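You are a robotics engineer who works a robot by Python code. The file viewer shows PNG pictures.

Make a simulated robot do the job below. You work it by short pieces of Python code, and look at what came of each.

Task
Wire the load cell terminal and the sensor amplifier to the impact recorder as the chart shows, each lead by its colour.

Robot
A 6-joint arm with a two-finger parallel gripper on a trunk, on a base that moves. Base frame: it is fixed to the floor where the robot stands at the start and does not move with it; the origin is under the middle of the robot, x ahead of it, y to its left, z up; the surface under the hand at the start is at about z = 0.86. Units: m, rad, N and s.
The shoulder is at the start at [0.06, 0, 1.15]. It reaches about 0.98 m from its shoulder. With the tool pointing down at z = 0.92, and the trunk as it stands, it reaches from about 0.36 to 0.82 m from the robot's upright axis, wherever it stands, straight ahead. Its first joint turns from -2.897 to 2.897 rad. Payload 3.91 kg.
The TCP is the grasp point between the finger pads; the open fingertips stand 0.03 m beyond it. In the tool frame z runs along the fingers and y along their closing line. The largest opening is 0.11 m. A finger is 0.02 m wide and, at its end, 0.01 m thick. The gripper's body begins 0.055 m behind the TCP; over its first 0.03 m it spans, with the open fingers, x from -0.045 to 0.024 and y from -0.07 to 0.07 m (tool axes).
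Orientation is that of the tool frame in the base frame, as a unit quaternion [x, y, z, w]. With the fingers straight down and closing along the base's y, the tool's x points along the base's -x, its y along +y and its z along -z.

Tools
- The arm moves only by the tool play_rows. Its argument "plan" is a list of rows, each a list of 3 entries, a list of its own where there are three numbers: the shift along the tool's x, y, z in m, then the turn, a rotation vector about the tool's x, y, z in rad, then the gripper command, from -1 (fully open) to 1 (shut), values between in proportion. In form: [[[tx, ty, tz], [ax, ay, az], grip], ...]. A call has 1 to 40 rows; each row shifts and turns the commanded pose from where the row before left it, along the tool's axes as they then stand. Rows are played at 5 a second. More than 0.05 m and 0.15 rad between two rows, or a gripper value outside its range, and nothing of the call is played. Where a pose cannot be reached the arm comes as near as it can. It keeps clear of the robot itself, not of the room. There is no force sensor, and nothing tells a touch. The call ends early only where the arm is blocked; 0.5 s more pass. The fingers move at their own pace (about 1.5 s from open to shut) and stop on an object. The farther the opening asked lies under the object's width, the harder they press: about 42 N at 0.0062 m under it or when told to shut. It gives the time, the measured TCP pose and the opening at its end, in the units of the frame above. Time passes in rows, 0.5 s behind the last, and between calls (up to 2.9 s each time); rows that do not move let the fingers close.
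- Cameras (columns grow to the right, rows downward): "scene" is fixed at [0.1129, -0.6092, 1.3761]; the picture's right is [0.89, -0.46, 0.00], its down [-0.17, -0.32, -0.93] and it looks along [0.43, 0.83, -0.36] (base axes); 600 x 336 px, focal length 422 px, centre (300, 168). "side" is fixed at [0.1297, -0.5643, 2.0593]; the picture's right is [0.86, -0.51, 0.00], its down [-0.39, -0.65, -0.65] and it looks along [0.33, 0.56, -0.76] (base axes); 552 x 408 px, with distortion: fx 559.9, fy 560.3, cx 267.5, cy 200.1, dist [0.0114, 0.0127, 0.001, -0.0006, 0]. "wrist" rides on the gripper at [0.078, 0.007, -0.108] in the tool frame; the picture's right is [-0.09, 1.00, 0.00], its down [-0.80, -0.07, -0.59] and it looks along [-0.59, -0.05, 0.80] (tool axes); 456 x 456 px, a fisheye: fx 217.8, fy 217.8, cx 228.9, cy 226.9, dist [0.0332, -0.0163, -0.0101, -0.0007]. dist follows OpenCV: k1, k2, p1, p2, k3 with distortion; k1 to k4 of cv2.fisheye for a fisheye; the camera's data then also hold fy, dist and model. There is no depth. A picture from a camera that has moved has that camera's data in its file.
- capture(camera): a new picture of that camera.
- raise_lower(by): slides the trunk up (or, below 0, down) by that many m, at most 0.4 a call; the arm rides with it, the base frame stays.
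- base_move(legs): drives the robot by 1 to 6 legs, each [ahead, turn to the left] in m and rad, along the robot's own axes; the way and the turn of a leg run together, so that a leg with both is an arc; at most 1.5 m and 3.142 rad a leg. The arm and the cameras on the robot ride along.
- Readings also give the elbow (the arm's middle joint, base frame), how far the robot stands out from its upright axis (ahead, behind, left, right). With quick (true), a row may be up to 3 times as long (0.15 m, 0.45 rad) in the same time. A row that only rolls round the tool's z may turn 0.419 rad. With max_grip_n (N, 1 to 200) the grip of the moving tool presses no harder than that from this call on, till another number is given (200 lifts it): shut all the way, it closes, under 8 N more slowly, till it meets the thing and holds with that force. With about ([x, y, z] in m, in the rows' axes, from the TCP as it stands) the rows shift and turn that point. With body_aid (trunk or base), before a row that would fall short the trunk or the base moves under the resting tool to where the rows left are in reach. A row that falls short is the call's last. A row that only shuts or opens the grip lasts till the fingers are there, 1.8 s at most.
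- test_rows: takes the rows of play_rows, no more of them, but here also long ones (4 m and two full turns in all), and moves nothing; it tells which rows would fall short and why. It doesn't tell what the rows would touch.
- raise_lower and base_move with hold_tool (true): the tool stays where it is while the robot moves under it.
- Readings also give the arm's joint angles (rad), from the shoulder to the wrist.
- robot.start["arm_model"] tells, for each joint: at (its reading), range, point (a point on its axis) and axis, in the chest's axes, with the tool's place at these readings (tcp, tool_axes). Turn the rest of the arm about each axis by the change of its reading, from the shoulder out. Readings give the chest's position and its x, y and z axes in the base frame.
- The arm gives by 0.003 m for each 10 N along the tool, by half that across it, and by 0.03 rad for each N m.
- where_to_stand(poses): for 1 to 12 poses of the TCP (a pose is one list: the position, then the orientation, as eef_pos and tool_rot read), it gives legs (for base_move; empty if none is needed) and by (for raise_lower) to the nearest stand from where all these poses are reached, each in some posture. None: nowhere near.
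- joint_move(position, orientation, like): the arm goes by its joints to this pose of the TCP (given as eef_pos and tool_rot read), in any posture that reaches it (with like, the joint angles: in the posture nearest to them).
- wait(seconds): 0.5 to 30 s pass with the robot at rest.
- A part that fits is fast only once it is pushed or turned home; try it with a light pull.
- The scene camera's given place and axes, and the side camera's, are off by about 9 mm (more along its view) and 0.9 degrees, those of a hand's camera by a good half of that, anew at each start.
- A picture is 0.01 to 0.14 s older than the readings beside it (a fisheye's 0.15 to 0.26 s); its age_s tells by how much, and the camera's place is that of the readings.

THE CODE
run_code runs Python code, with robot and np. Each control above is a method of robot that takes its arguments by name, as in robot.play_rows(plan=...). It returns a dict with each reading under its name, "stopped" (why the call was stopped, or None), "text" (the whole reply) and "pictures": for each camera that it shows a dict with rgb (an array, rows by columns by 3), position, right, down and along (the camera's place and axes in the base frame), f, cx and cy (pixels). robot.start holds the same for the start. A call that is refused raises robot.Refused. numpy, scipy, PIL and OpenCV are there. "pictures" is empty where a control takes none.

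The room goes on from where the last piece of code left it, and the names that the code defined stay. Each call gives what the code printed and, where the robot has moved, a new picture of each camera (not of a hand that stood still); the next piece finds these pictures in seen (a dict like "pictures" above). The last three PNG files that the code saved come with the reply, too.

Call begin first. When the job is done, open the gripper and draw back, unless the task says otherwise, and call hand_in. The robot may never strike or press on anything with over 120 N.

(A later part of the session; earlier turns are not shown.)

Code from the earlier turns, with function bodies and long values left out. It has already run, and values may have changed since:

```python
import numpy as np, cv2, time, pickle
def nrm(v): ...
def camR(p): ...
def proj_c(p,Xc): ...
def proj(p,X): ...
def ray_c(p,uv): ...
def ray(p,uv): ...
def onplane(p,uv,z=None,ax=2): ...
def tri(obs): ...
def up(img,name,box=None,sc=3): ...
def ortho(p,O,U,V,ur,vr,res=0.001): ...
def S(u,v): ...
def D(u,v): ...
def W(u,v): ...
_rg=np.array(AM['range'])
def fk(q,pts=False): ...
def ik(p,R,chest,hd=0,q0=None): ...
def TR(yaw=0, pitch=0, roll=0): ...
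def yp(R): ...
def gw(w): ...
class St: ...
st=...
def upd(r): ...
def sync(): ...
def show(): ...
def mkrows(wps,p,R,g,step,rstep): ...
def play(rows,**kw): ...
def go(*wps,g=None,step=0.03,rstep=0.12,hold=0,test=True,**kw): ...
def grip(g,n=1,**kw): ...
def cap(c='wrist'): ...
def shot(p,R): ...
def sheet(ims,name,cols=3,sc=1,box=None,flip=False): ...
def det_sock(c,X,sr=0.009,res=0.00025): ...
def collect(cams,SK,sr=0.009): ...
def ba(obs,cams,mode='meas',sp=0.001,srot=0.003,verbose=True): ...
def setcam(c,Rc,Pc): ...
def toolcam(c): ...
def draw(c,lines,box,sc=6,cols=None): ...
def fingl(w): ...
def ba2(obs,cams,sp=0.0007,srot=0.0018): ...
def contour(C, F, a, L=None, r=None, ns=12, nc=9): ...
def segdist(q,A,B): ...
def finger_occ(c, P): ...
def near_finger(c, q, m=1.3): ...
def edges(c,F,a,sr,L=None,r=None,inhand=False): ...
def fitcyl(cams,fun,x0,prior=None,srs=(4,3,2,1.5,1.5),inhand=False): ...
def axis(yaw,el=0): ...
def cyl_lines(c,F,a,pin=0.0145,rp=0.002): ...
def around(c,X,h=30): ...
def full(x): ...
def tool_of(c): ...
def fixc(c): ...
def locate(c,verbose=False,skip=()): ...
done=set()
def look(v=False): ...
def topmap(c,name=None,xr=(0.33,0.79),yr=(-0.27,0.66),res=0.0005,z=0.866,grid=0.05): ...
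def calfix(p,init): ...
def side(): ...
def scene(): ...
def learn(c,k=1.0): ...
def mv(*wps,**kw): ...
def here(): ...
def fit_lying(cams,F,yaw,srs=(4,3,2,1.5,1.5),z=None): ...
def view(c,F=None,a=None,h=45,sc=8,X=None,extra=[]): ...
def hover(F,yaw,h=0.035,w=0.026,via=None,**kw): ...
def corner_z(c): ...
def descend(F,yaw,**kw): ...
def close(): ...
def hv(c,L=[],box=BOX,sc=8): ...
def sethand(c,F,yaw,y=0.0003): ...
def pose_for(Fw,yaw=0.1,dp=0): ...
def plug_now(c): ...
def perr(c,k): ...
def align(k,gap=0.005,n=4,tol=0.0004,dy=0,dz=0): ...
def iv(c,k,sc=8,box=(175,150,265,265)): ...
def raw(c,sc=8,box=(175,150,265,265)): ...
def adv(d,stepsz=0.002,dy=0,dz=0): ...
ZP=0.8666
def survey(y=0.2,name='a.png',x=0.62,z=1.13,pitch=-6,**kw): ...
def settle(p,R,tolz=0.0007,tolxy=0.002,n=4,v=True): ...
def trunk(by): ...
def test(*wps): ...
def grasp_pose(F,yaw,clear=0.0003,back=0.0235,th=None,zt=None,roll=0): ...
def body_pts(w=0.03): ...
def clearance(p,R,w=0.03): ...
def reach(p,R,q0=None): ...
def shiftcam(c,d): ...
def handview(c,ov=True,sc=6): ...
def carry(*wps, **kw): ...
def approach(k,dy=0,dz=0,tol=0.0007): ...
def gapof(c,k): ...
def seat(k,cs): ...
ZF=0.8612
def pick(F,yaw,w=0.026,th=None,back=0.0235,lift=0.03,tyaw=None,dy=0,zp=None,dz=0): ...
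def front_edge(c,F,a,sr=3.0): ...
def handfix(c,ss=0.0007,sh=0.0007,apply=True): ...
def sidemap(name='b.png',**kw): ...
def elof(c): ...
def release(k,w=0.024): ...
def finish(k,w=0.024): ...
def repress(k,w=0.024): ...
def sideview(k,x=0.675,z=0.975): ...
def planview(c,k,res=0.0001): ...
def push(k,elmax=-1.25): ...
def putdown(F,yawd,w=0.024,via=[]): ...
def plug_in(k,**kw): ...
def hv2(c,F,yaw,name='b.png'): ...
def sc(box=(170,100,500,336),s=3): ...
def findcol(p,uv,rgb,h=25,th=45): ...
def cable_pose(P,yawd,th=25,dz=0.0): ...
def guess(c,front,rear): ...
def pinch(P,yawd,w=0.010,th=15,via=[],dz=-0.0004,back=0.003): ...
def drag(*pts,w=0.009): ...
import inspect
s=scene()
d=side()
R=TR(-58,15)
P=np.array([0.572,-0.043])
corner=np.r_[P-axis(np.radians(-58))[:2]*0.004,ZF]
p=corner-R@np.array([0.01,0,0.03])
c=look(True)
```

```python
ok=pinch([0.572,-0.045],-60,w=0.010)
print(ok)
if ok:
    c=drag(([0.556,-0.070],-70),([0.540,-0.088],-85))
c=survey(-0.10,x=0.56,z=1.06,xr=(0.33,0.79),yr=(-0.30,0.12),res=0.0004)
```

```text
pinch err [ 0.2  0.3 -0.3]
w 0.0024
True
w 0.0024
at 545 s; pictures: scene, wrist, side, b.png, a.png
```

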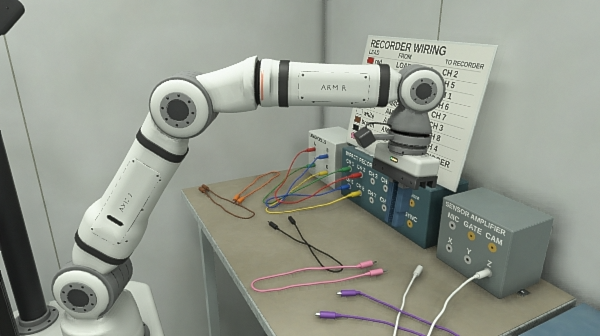

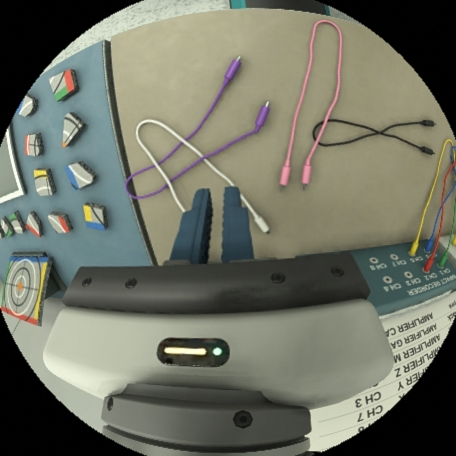

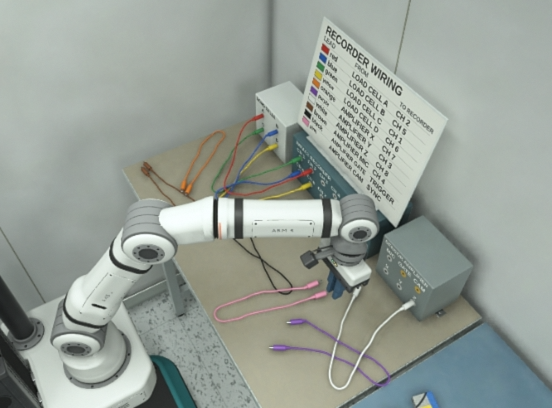

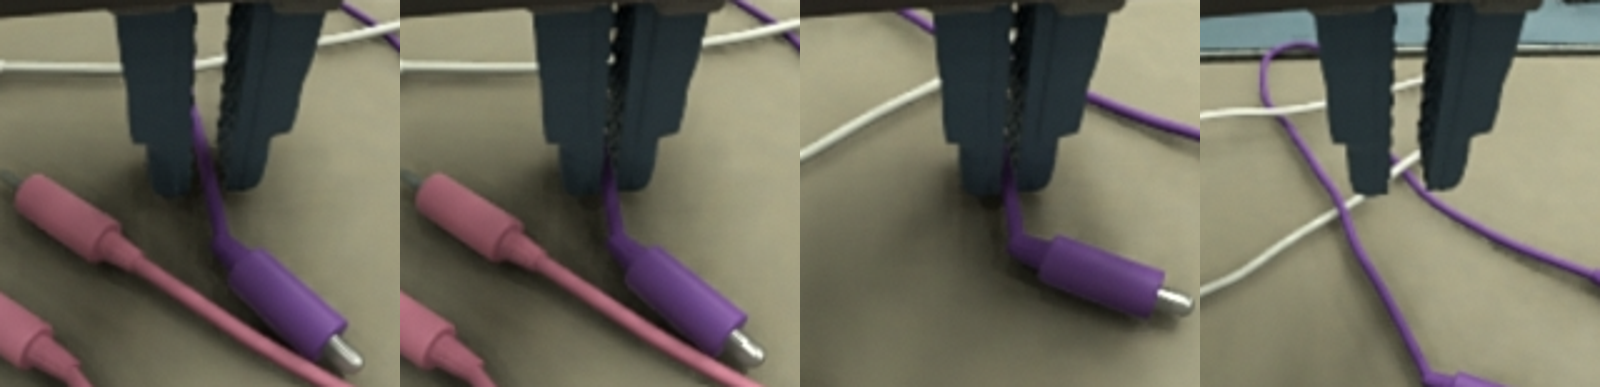

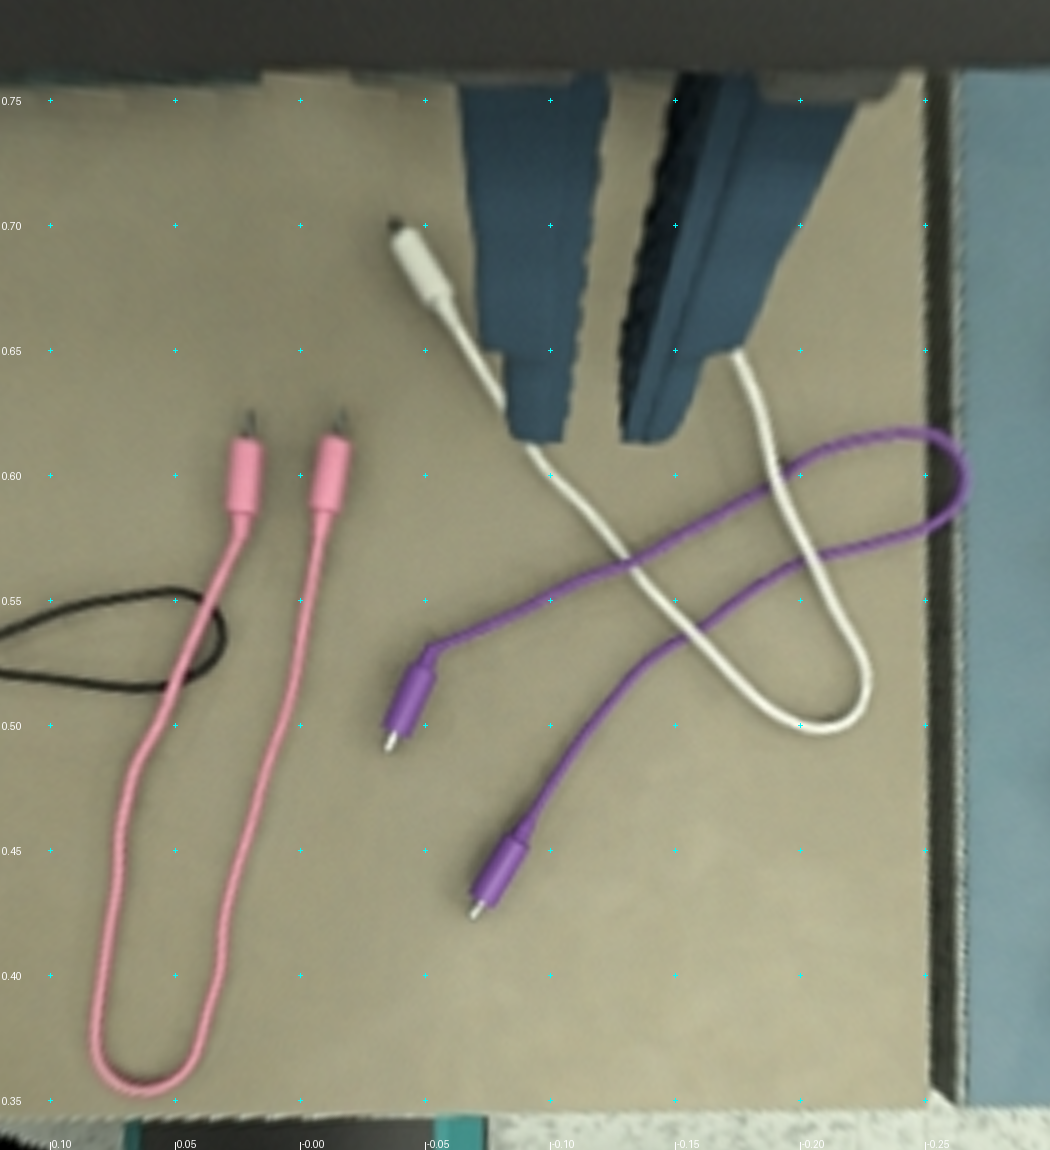

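```python
F=np.array([0.497,-0.038,ZP])
print(_rg[6])
for yw in (110,120,130,140,150,157,165,175):
    p,R=grasp_pose(F,np.radians(yw))
    print(yw,reach(p,R,[0.4,0.2,0,1.9,0,1,-2.6]),reach(p,R,[0.4,0.2,0,1.9,0,1,2.6]))
p,R=grasp_pose(F-axis(np.radians(157))*0.028,np.radians(-23)); print(reach(p,R))
```

```text
[-3.002  3.002]
110 (array([ 0.62,  0.51,  0.  ,  1.6 ,  0.25,  1.41, -2.62]), np.float64(0.0)) (array([0.8 , 0.44, 0.  , 1.85, 0.48, 1.19, 3.  ]), np.float64(154.8))
120 (array([ 0.59,  0.53,  0.  ,  1.56,  0.19,  1.45, -2.74]), np.float64(0.0)) (array([0.74, 0.48, 0.  , 1.73, 0.34, 1.31, 3.  ]), np.float64(132.3))
130 (array([ 0.56,  0.55,  0.  ,  1.53,  0.13,  1.48, -2.86]), np.float64(0.0)) (array([0.67, 0.52, 0.  , 1.63, 0.23, 1.4 , 3.  ]), np.float64(105.6))
140 (array([ 0.52,  0.56,  0.  ,  1.51,  0.07,  1.5 , -2.99]), np.float64(0.0)) (array([0.6 , 0.54, 0.  , 1.55, 0.13, 1.47, 3.  ]), np.float64(75.9))
150 (array([ 0.46,  0.56,  0.  ,  1.5 , -0.  ,  1.51, -3.  ]), np.float64(28.1)) (array([0.54, 0.56, 0.  , 1.51, 0.04, 1.5 , 3.  ]), np.float64(44.4))
157 (array([ 0.42,  0.56,  0.  ,  1.52, -0.06,  1.5 , -3.  ]), np.float64(50.6)) (array([ 0.49,  0.56,  0.  ,  1.5 , -0.01,  1.51,  3.  ]), np.float64(21.8))
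165 (array([ 0.36,  0.54,  0.  ,  1.55, -0.13,  1.47, -3.  ]), np.float64(75.7)) (array([ 0.44,  0.56,  0.  ,  1.51, -0.07,  1.51,  2.99]), np.float64(0.0))
175 (array([ 0.29,  0.52,  0.  ,  1.63, -0.23,  1.4 , -3.  ]), np.float64(105.4)) (array([ 0.41,  0.55,  0.  ,  1.53, -0.13,  1.48,  2.86]), np.float64(0.0))
(array([ 0.5 ,  0.12,  0.  ,  2.17,  0.1 ,  0.42, -0.18]), np.float64(0.0))
at 545 s; pictures: none, as the robot has not moved
```

```python
Fr=F-axis(np.radians(157))*0.028
c,F1,yaw=hover(Fr[:2],np.radians(-23),w=0.023,via=[([0.50,-0.05,1.0],TR(-23,25))]); hv2(c,F1,yaw)
```

```text
locate n 4 d [ 0.4 -0.4 -0. ] [-0.02  0.   -0.07] res 0.03
plug [ 0.5232 -0.0504  0.8666] -24.3 n 34 med 0.22 shift [ 0.4 -1.4  0. ]
at 547 s; pictures: scene, wrist, side, b.png
```

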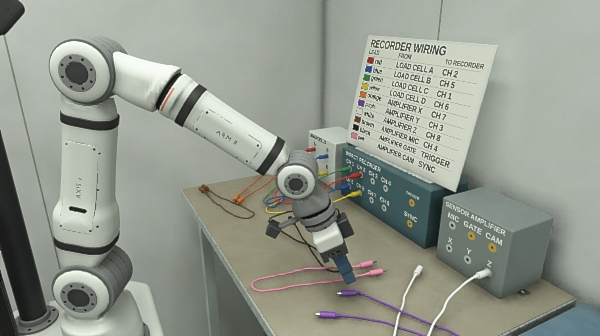

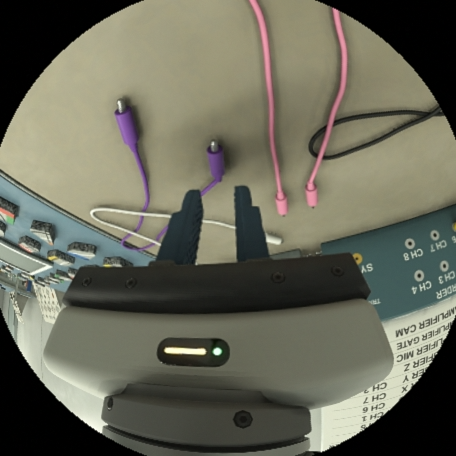

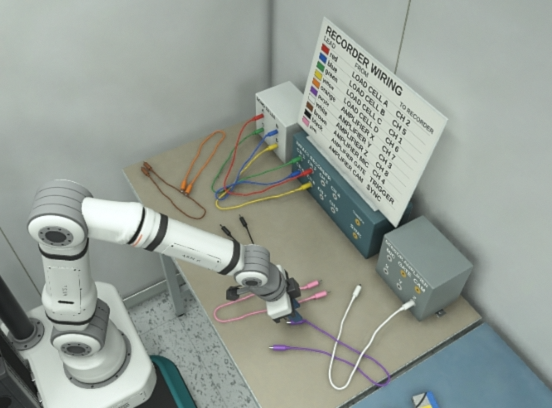

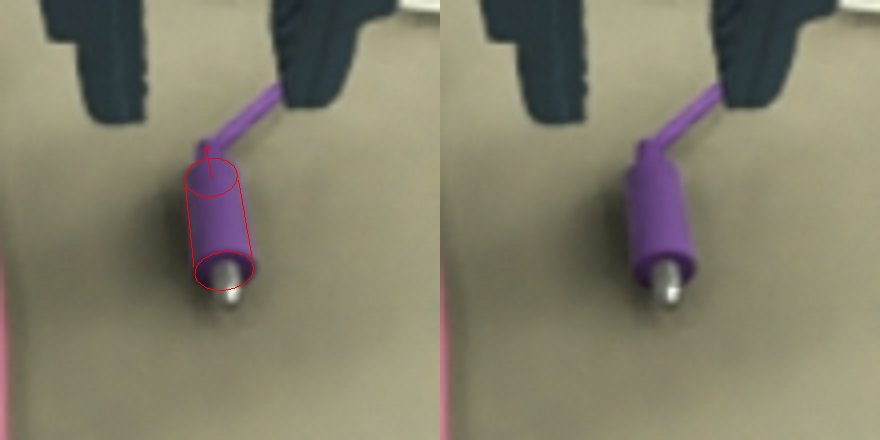

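```python
print(reach(*grasp_pose(np.array([0.535,-0.056,ZP]),np.radians(-100))))
ok=pick(F1,yaw,w=0.023,lift=0.012)
if ok:
    carry(([0.530,-0.054,ZP+0.012],-60),([0.535,-0.058,ZP+0.012],-100),step=0.01,rstep=0.1,hold=1)
    Fd=np.array([0.535,-0.058,ZP+0.0005]); c=look(); learn(c,0.7)
    carry((Fd+[0,0,0.004],-100,0.004),hold=1); c=look(); learn(c,0.7)
    carry((Fd,-100,0.004),hold=2); c=look(); print('put',((plug_now(c)[0]-Fd)*1000).round(1),c['ns'])
    grip(gw(0.023)); play([[[0,0,0],[0,0,0],st.g]]*2); p,R=here(); mv((p+[0,0,0.02],R,0.008),(p+[0,0,0.06],R),hold=1)
    c=survey(-0.10,name='b.png',x=0.58,z=1.06,xr=(0.33,0.79),yr=(-0.30,0.12),res=0.0005)
```

```text
(array([ 0.26,  0.35,  0.  ,  1.84, -0.53,  0.98,  1.8 ]), np.float64(0.0))
pre [ 0.5 -0.2  6.8] ns 3
down [-0.3 -0.3 -0.5] corner -0.5
width 0.0108
  locate n 3 d [ 0.5  0.4 -0.5] [-0.02  0.05 -0.01] res 0.05
corner -0.5
refit [ 0.7 -1.3  0. ] -1.8 30
handfix edge px 2.9 grad 41 ds,dh mm [1.03 1.75]
handfix edge px 2.9 grad 49 ds,dh mm [1.03 1.75]
hand [-0.015   0.0001  0.0351] 24.84 w 0.0108
put [ 0.2 -1.1 -0.3] 2
at 562 s; pictures: scene, wrist, side, a.png, b.png
```

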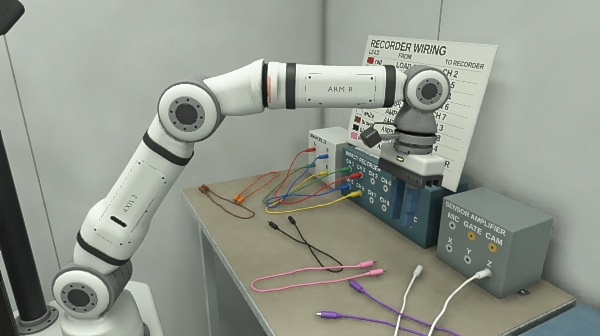

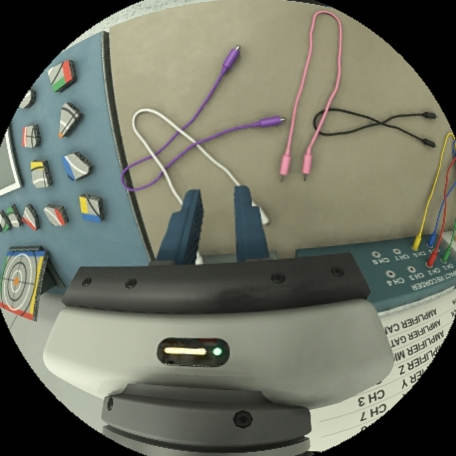

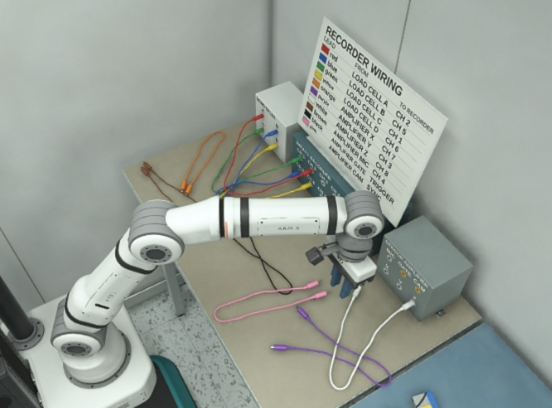

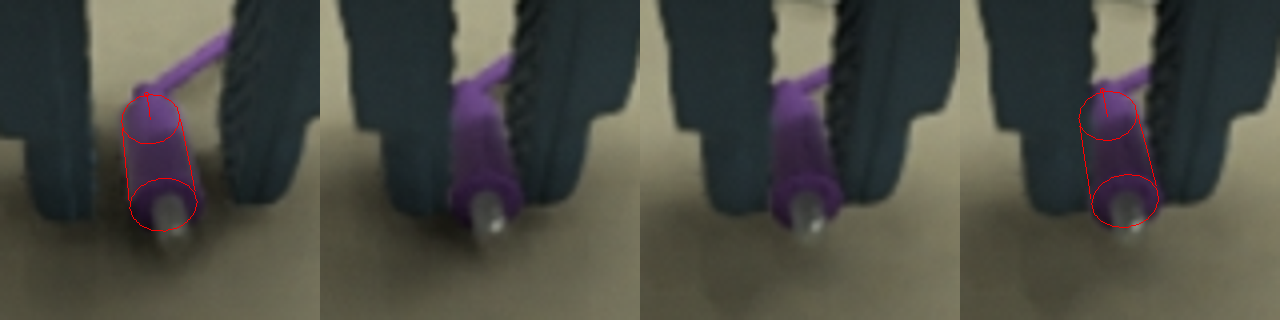

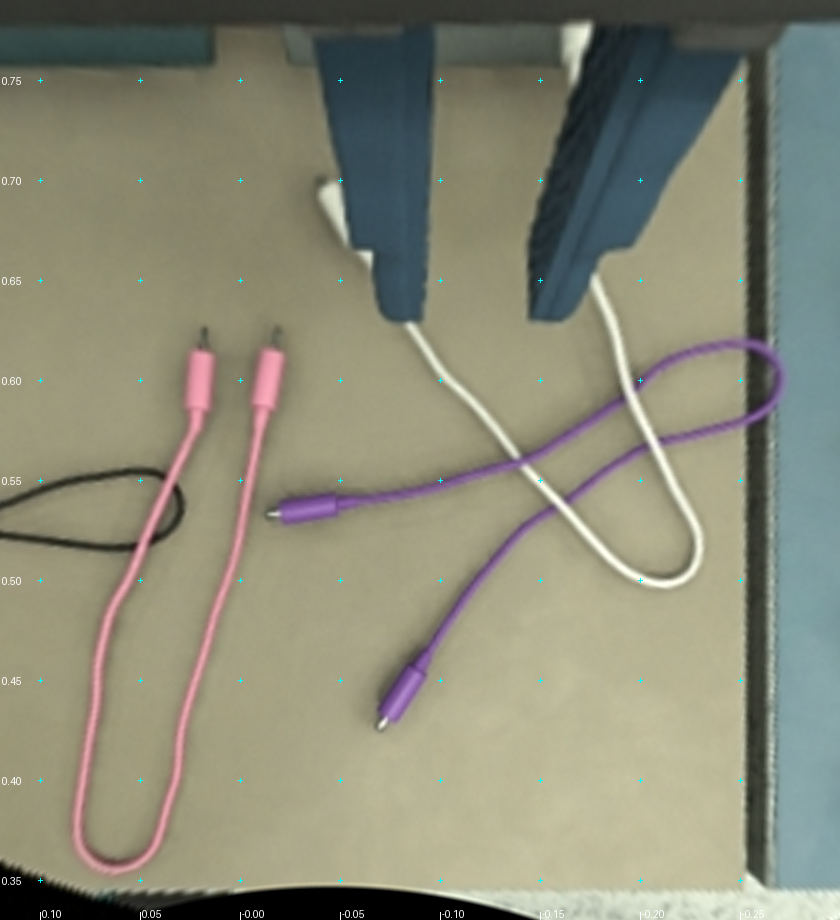

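```python
PIN=0.010
c,F,yaw=hover([0.534,-0.020],np.radians(98),w=0.023,via=[([0.54,-0.05,1.0],TR(98,25))]); hv2(c,F,yaw)
ok=pick(F,yaw,w=0.023)
```

```text
locate n 1 d [ 0.2 -0.4 -0.6] [-0.03  0.04 -0.04] res 0.01
plug [ 0.5332 -0.0204  0.8666] 99.3 n 36 med 0.14 shift [-0.8 -0.4  0. ]
pre [ 0.2 -1.   7.7] ns 1
down [ 1.  -1.1 -0.9] corner -0.9
width 0.0109
  locate n 1 d [-0.4  0.3 -0.5] [-0.02  0.03  0.04] res 0.01
corner -1.1
refit [0.1 1.8 0. ] -1.7 36
handfix edge px 1.7 grad 30 ds,dh mm [0.6  1.04]
handfix edge px -0.1 grad 66 ds,dh mm [-0.04 -0.06]
hand [-0.0169  0.0001  0.0353] 24.9 w 0.0109
at 571 s; pictures: scene, wrist, side, b.png, a.png
```

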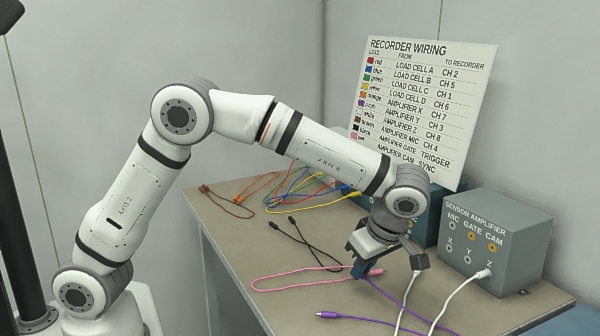

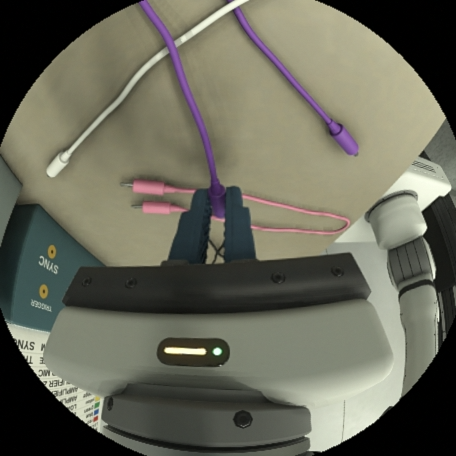

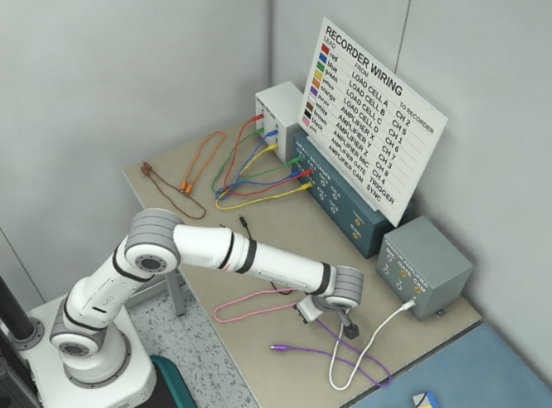

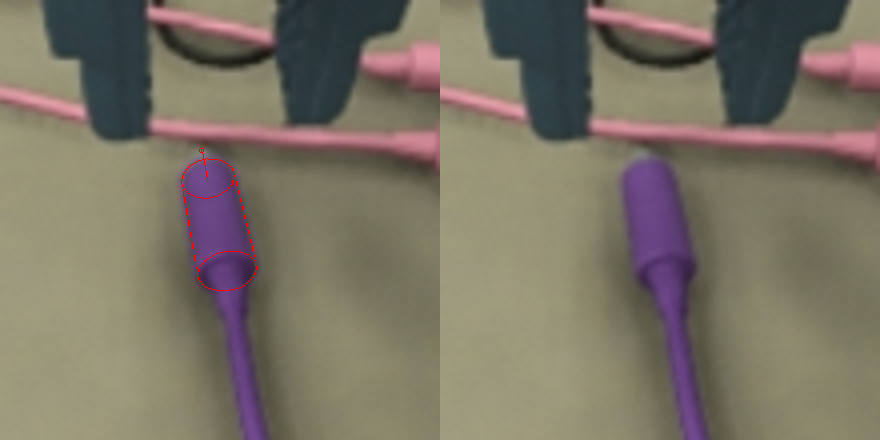

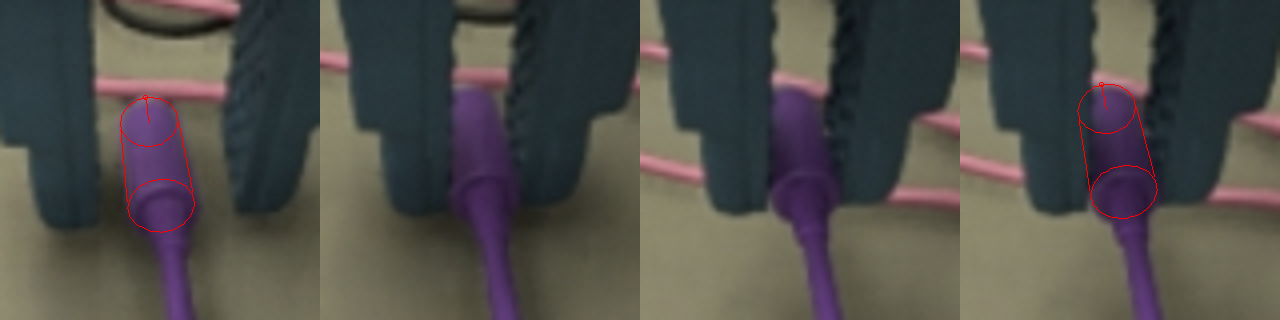

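```python
carry(([0.60,-0.035,0.912],65),([0.665,-0.07,0.912],28),([0.705,-0.107,0.909],0),step=0.015,hold=1)
c=look(True); handfix(c,apply=False); perr(c,'Y'); sheet([handview(c,False),handview(c)],'a.png',2); sc((230,130,560,336),3)
```

```text
locate n 1 d [-0.5  2.4 -0.6] [0.   0.02 0.05] res 0.01
handfix edge px -1.0 grad 38 ds,dh mm [-0.35 -0.61]
   tip-socket mm [-43.3   3.3   4.2] front gap 53.3 yaw,el [0.22 0.2 ] ns 1
at 574 s; pictures: scene, wrist, side, a.png
```

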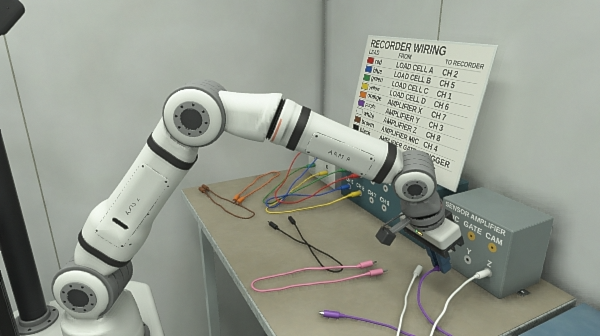

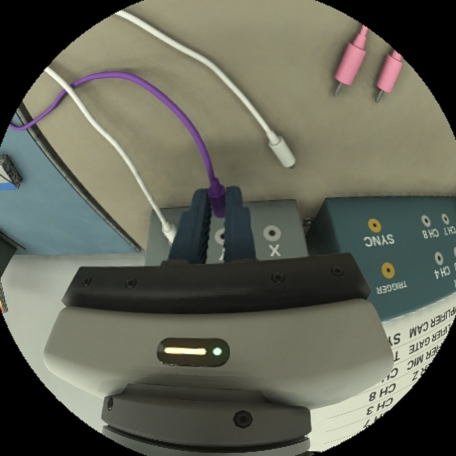

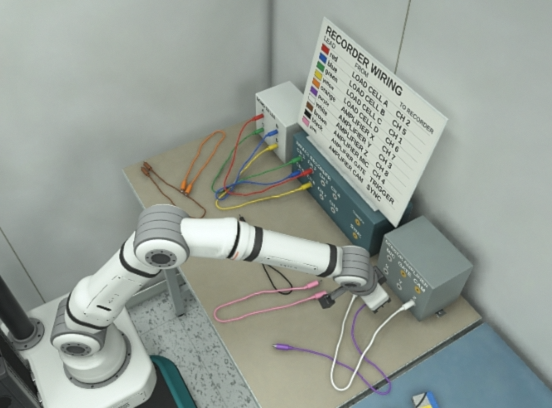

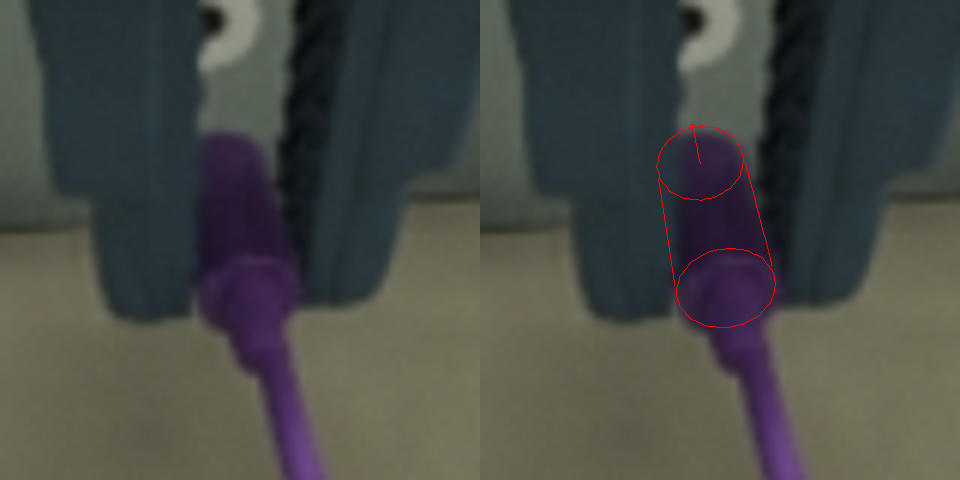

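```python
handfix(c); learn(c)
c=plug_in('Y'); print(done)
```

```text
handfix edge px -1.0 grad 38 ds,dh mm [-0.35 -0.61]
   tip-socket mm [-19.   -1.6  -0.2] front gap 29.0 yaw,el [ 0.25 -0.01] ns 4
   tip-socket mm [-13.4  -0.3   0.2] front gap 23.4 yaw,el [-0.33 -0.12] ns 4
   tip-socket mm [-5.9 -0.5 -0.7] front gap 15.9 yaw,el [0.22 0.  ] ns 4
   tip-socket mm [-2.6 -0.2 -0.4] front gap 12.6 yaw,el [0.23 0.02] ns 4
  cmd 6.6 depth 3.2 gap 6.8 y -0.2 z -0.5 el -0.14
  cmd 10.6 depth 5.1 gap 4.9 y -0.4 z -0.2 el -0.40
  cmd 16.6 depth 10.2 gap -0.2 y -0.3 z -0.6 el -0.53
  cmd 18.6 depth 11.5 gap -1.6 y -0.2 z -0.6 el -0.58
  cmd 20.6 depth 11.9 gap -1.9 y -0.2 z -0.6 el -0.76
  cmd 22.6 depth 12.3 gap -2.3 y -0.1 z -0.8 el -1.06
  cmd 24.6 depth 11.9 gap -1.9 y -0.2 z -0.5 el -1.45
home gap -1.9 w 0.0109
pull: moved -0.6 el -0.01
re-press -0.4 el -1.33
relax -0.3 el -0.12
seat offset mm 0.54 59
{'B', 'CH1', 'Z', 'CH6', 'D', 'CH5', 'CH2', 'C', 'A', 'Y'}
at 590 s; pictures: scene, wrist, side, c.png
```

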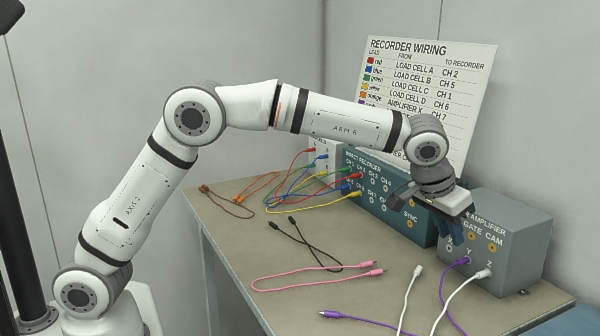

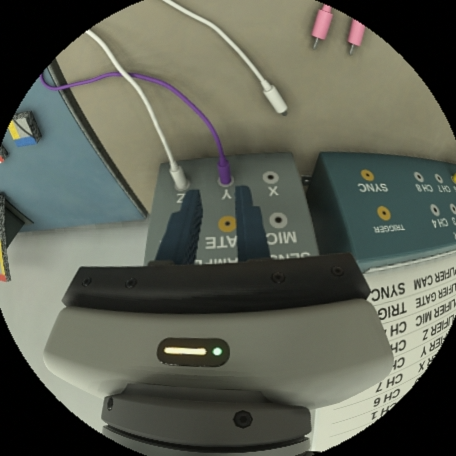

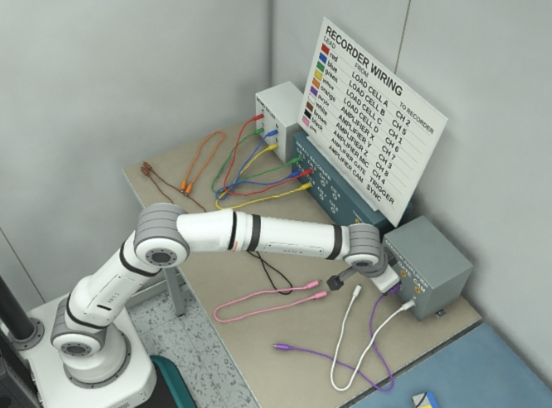

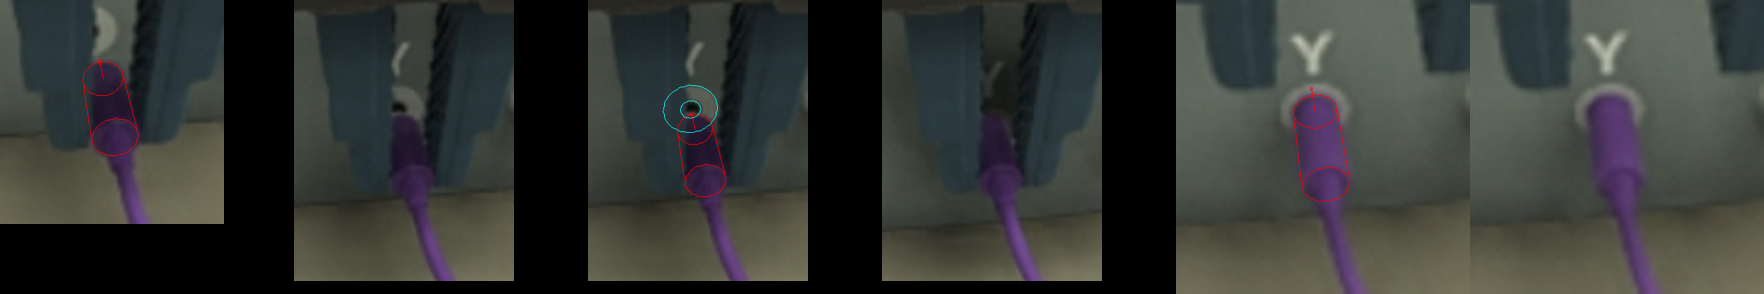

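```python
c=survey(0.04,x=0.60,z=1.08,xr=(0.33,0.79),yr=(-0.34,0.32),res=0.0005)
```

```text
at 592 s; pictures: scene, wrist, side, a.png
```

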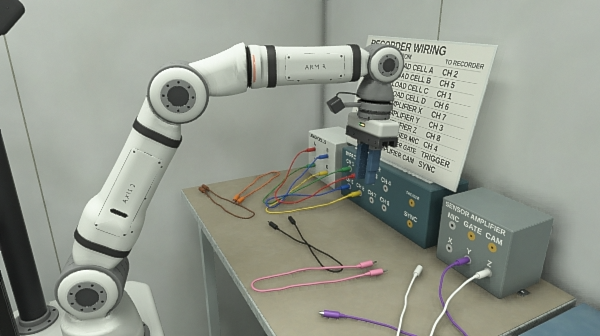

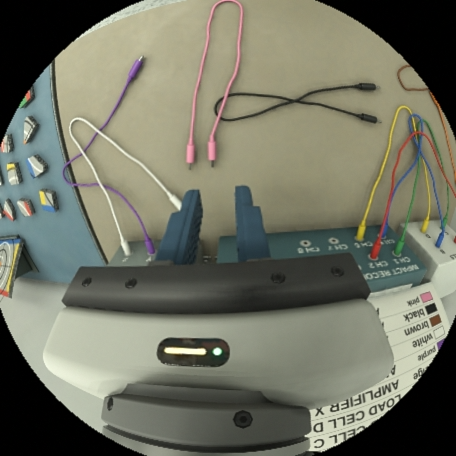

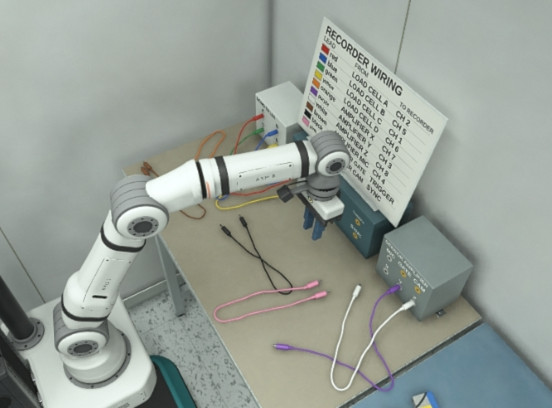

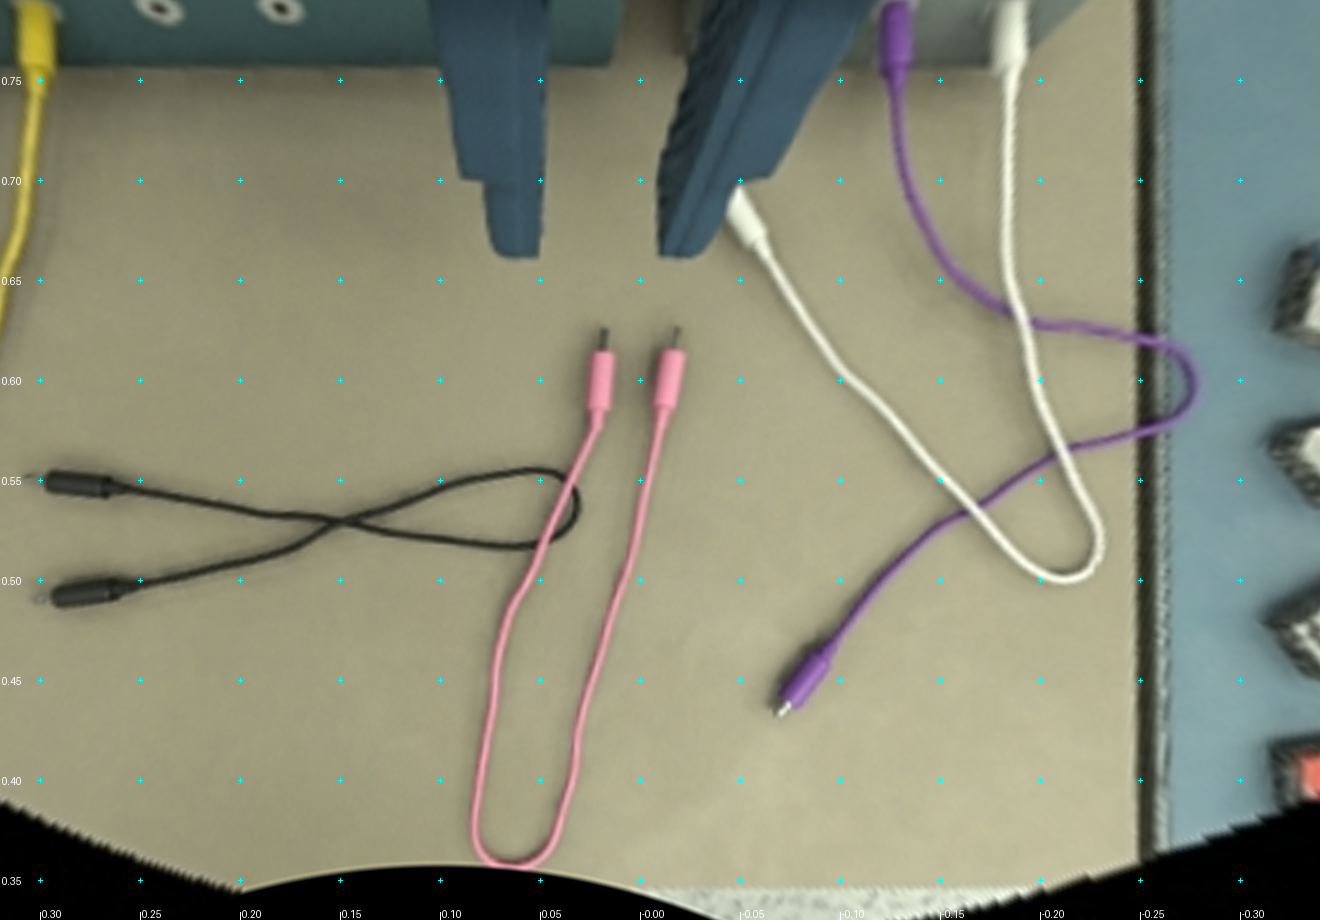

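```python
F0=np.array([0.697,-0.041,ZP]); p,R=grasp_pose(F0,np.radians(33)); print(clearance(p,R,0.023),clearance(p+[0,0,0.035],R,0.023),clearance(np.array([0.66,-0.04,1.0]),TR(33,25)))
c,F,yaw=hover([0.697,-0.041],np.radians(33),w=0.023,via=[([0.65,-0.05,0.99],TR(33,25))]); hv2(c,F,yaw)
```

```text
{'panel': 29.6, 'wall': 717, 'camz': 76} {'panel': 29.6, 'wall': 717, 'camz': 111} {'panel': 65.6, 'wall': 701, 'camz': 183}
plug [ 0.6942 -0.0415  0.8666] 30.6 n 37 med 0.27 shift [-2.8 -0.5  0. ]
at 594 s; pictures: scene, wrist, side, b.png
```

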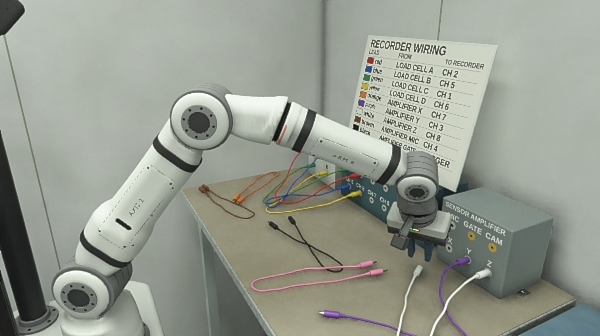

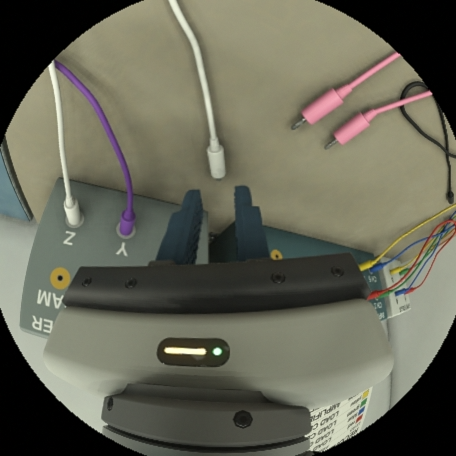

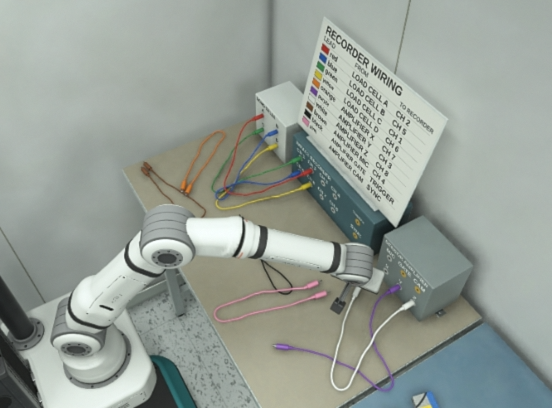

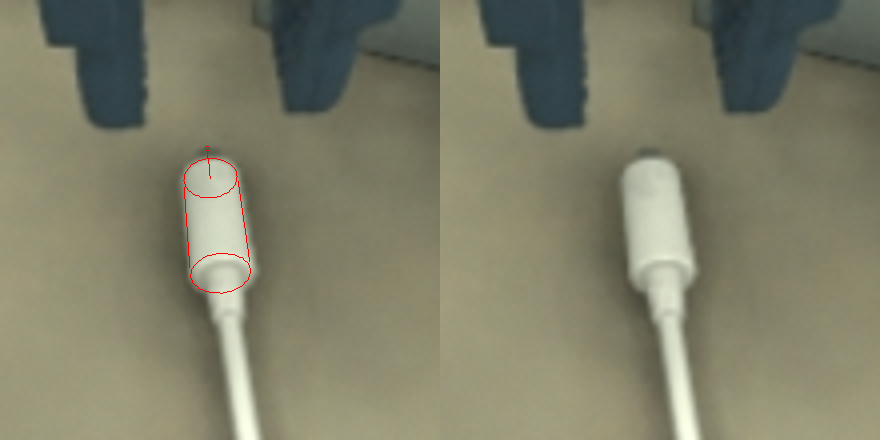

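```python
ok=pick(F,yaw,w=0.023)
if ok:
    print(clearance(*pose_for([0.712,0.03,0.92],35)))
    carry(([0.708,-0.01,0.92],35),([0.712,0.07,0.925],35),step=0.015,hold=1); c=look(True); handfix(c,apply=False)
```

```text
pre [0.3 0.6 5.7] ns 0
down [0.8 0.1 1.2] corner 1.2
down2 corner -1.0
width 0.0108
corner -1.1
refit [-1.2 -2.9  0. ] -0.1 39
handfix edge px 1.0 grad 30 ds,dh mm [0.35 0.59]
handfix edge px 1.1 grad 21 ds,dh mm [0.39 0.65]
hand [-0.0123  0.0001  0.0333] 25.0 w 0.0108
{'panel': 34.0, 'wall': 647, 'camz': 128}
  locate n 4 d [-0.1 -1.2 -1.3] [-0.09  0.03 -0.04] res 0.05
handfix edge px 1.9 grad 35 ds,dh mm [0.67 1.13]
at 602 s; pictures: scene, wrist, side, a.png
```

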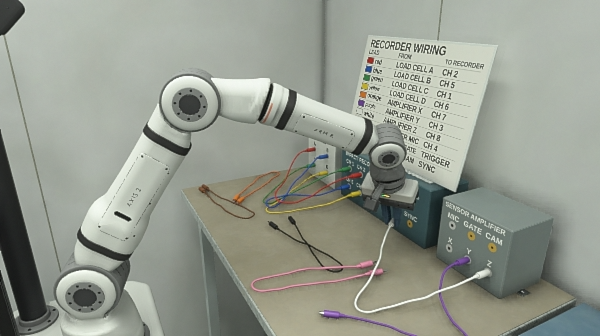

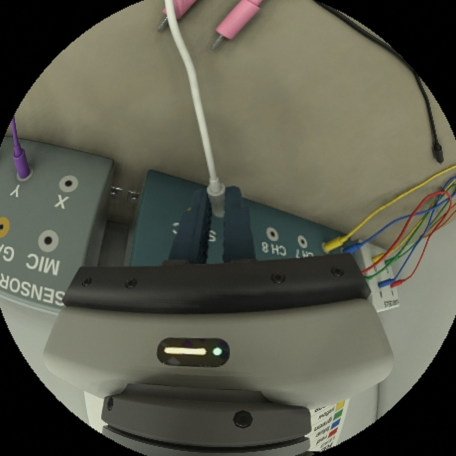

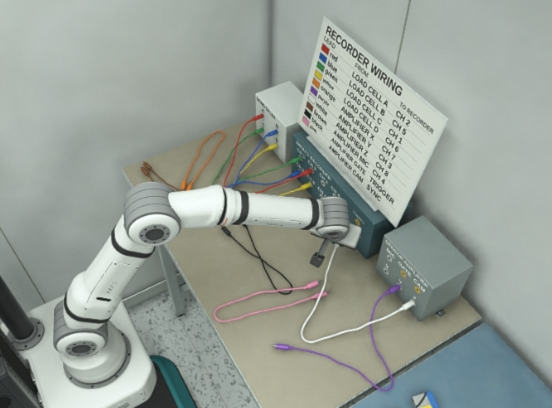

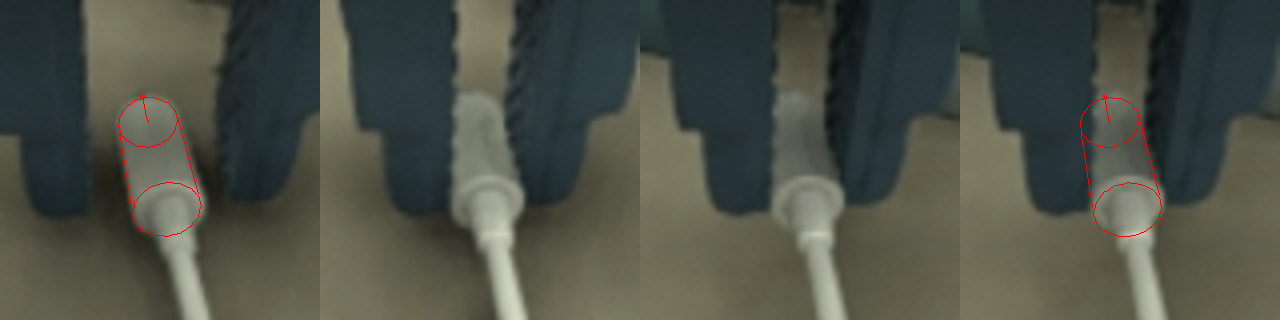

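```python
learn(c)
print(clearance(*pose_for([0.70,0.12,1.02],25)))
carry(([0.700,0.08,1.02],30),([0.700,0.166,1.03],20),step=0.015,hold=1); s1=scene(); d1=side()
carry(([0.705,0.166,0.96],8),([0.705,0.166,0.909],0),step=0.015,hold=1)
c=look(True); handfix(c,apply=False); perr(c,'CH8'); sheet([handview(c,False),handview(c)],'a.png',2); s2=scene()
sheet([np.array(up(s['rgb'],None,(230,130,560,336),2.8)) for s in (s1,s2)],'b.png',2)
```

```text
{'panel': 89.9, 'wall': 550, 'camz': 228}
  locate n 6 d [ 1.2 -0.6 -0.2] [-0.01  0.    0.19] res 0.04
handfix edge px 1.1 grad 16 ds,dh mm [0.39 0.65]
   tip-socket mm [-42.5  -0.5   7.6] front gap 52.5 yaw,el [ 0.41 -0.16] ns 6
at 608 s; pictures: scene, wrist, side, a.png, b.png
```

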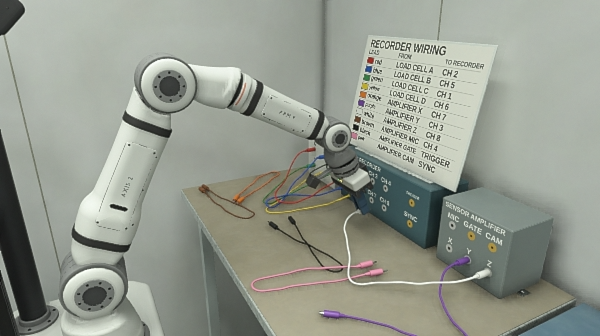

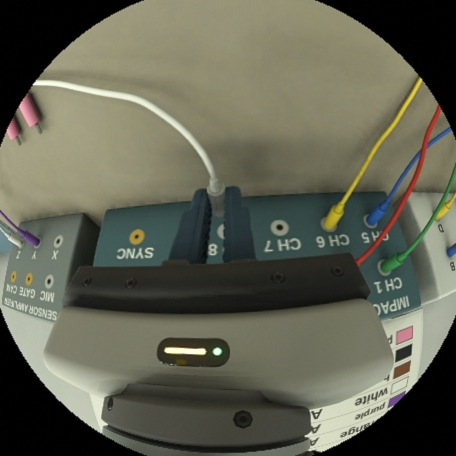

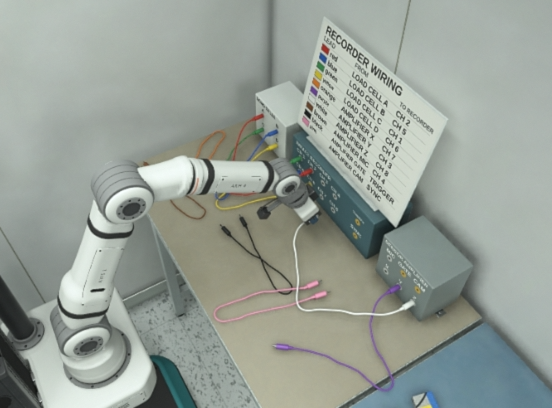

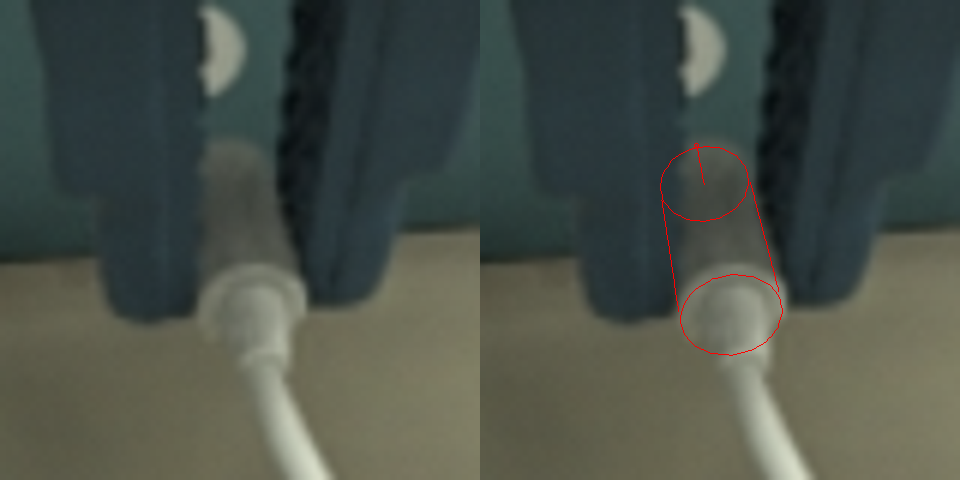

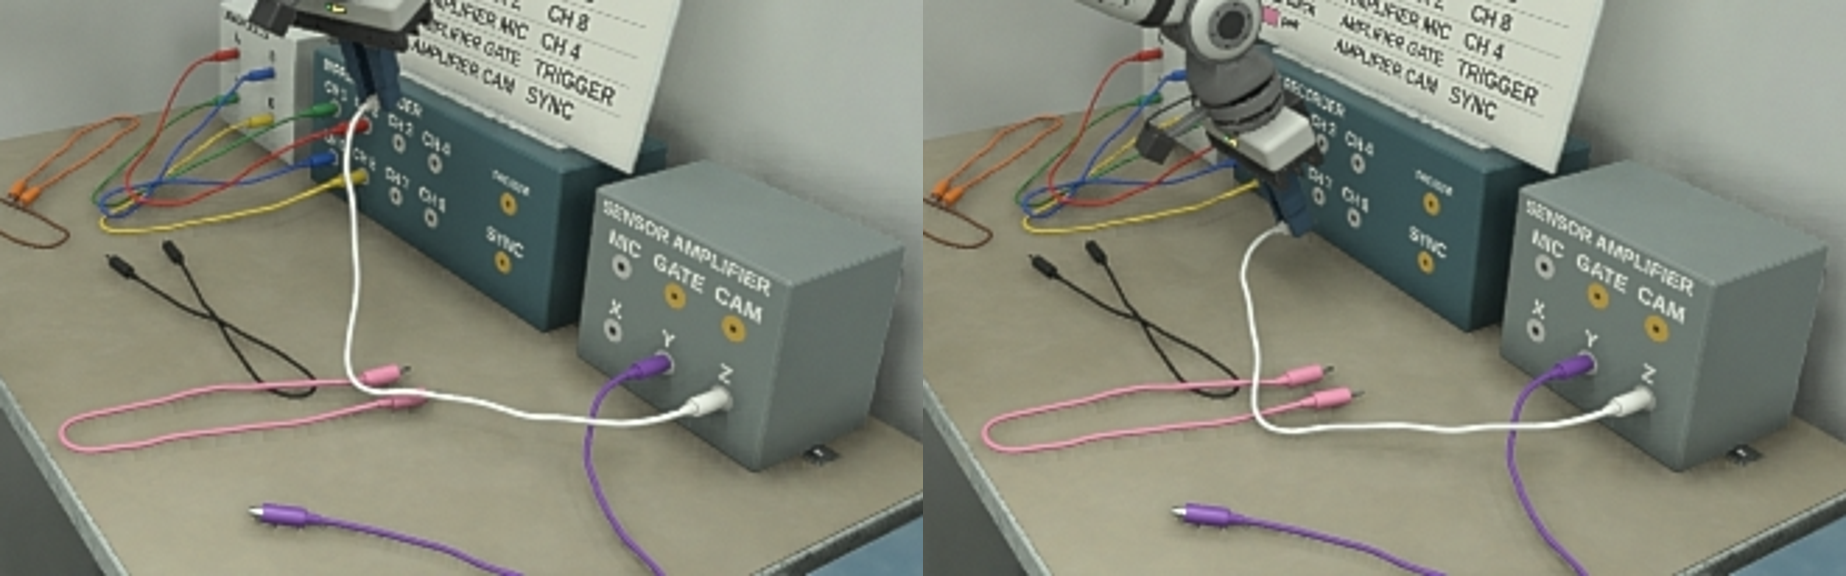

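```python
handfix(c); learn(c)
c=plug_in('CH8'); print(done)
c=survey(0.06,x=0.62,z=1.06,xr=(0.33,0.79),yr=(-0.2,0.32),res=0.0005)
```

```text
handfix edge px 1.1 grad 16 ds,dh mm [0.39 0.65]
   tip-socket mm [-19.2  -0.9  -1.1] front gap 29.2 yaw,el [-0.25  0.21] ns 5
   tip-socket mm [-11.   -0.3  -0.7] front gap 21.0 yaw,el [ 0.24 -0.21] ns 5
   tip-socket mm [-7.4 -0.2 -0.4] front gap 17.4 yaw,el [ 0.21 -0.18] ns 5
   tip-socket mm [-2.1  0.8  1.5] front gap 12.1 yaw,el [ 0.22 -0.13] ns 5
   tip-socket mm [-1.9  0.2  0.6] front gap 11.9 yaw,el [-0.2  0.3] ns 5
  cmd 5.9 depth 1.5 gap 8.5 y -0.0 z 0.4 el 0.08
  cmd 9.9 depth 3.9 gap 6.1 y 0.1 z 0.4 el -0.06
  cmd 17.0 depth 10.2 gap -0.2 y 0.1 z 0.3 el -0.54
  cmd 19.0 depth 10.3 gap -0.3 y 0.1 z 0.2 el -0.64
  cmd 21.0 depth 10.2 gap -0.2 y 0.1 z 0.2 el -1.03
  cmd 23.0 depth 10.4 gap -0.4 y 0.1 z -0.1 el -1.34
home gap -0.4 w 0.0108
pull: moved 0.0 el 0.24
re-press -0.0 el -1.37
relax -0.1 el -0.24
seat offset mm -0.15 74
{'B', 'CH1', 'Z', 'CH6', 'D', 'CH5', 'CH2', 'CH8', 'C', 'A', 'Y'}
at 625 s; pictures: scene, wrist, side, c.png, a.png
```

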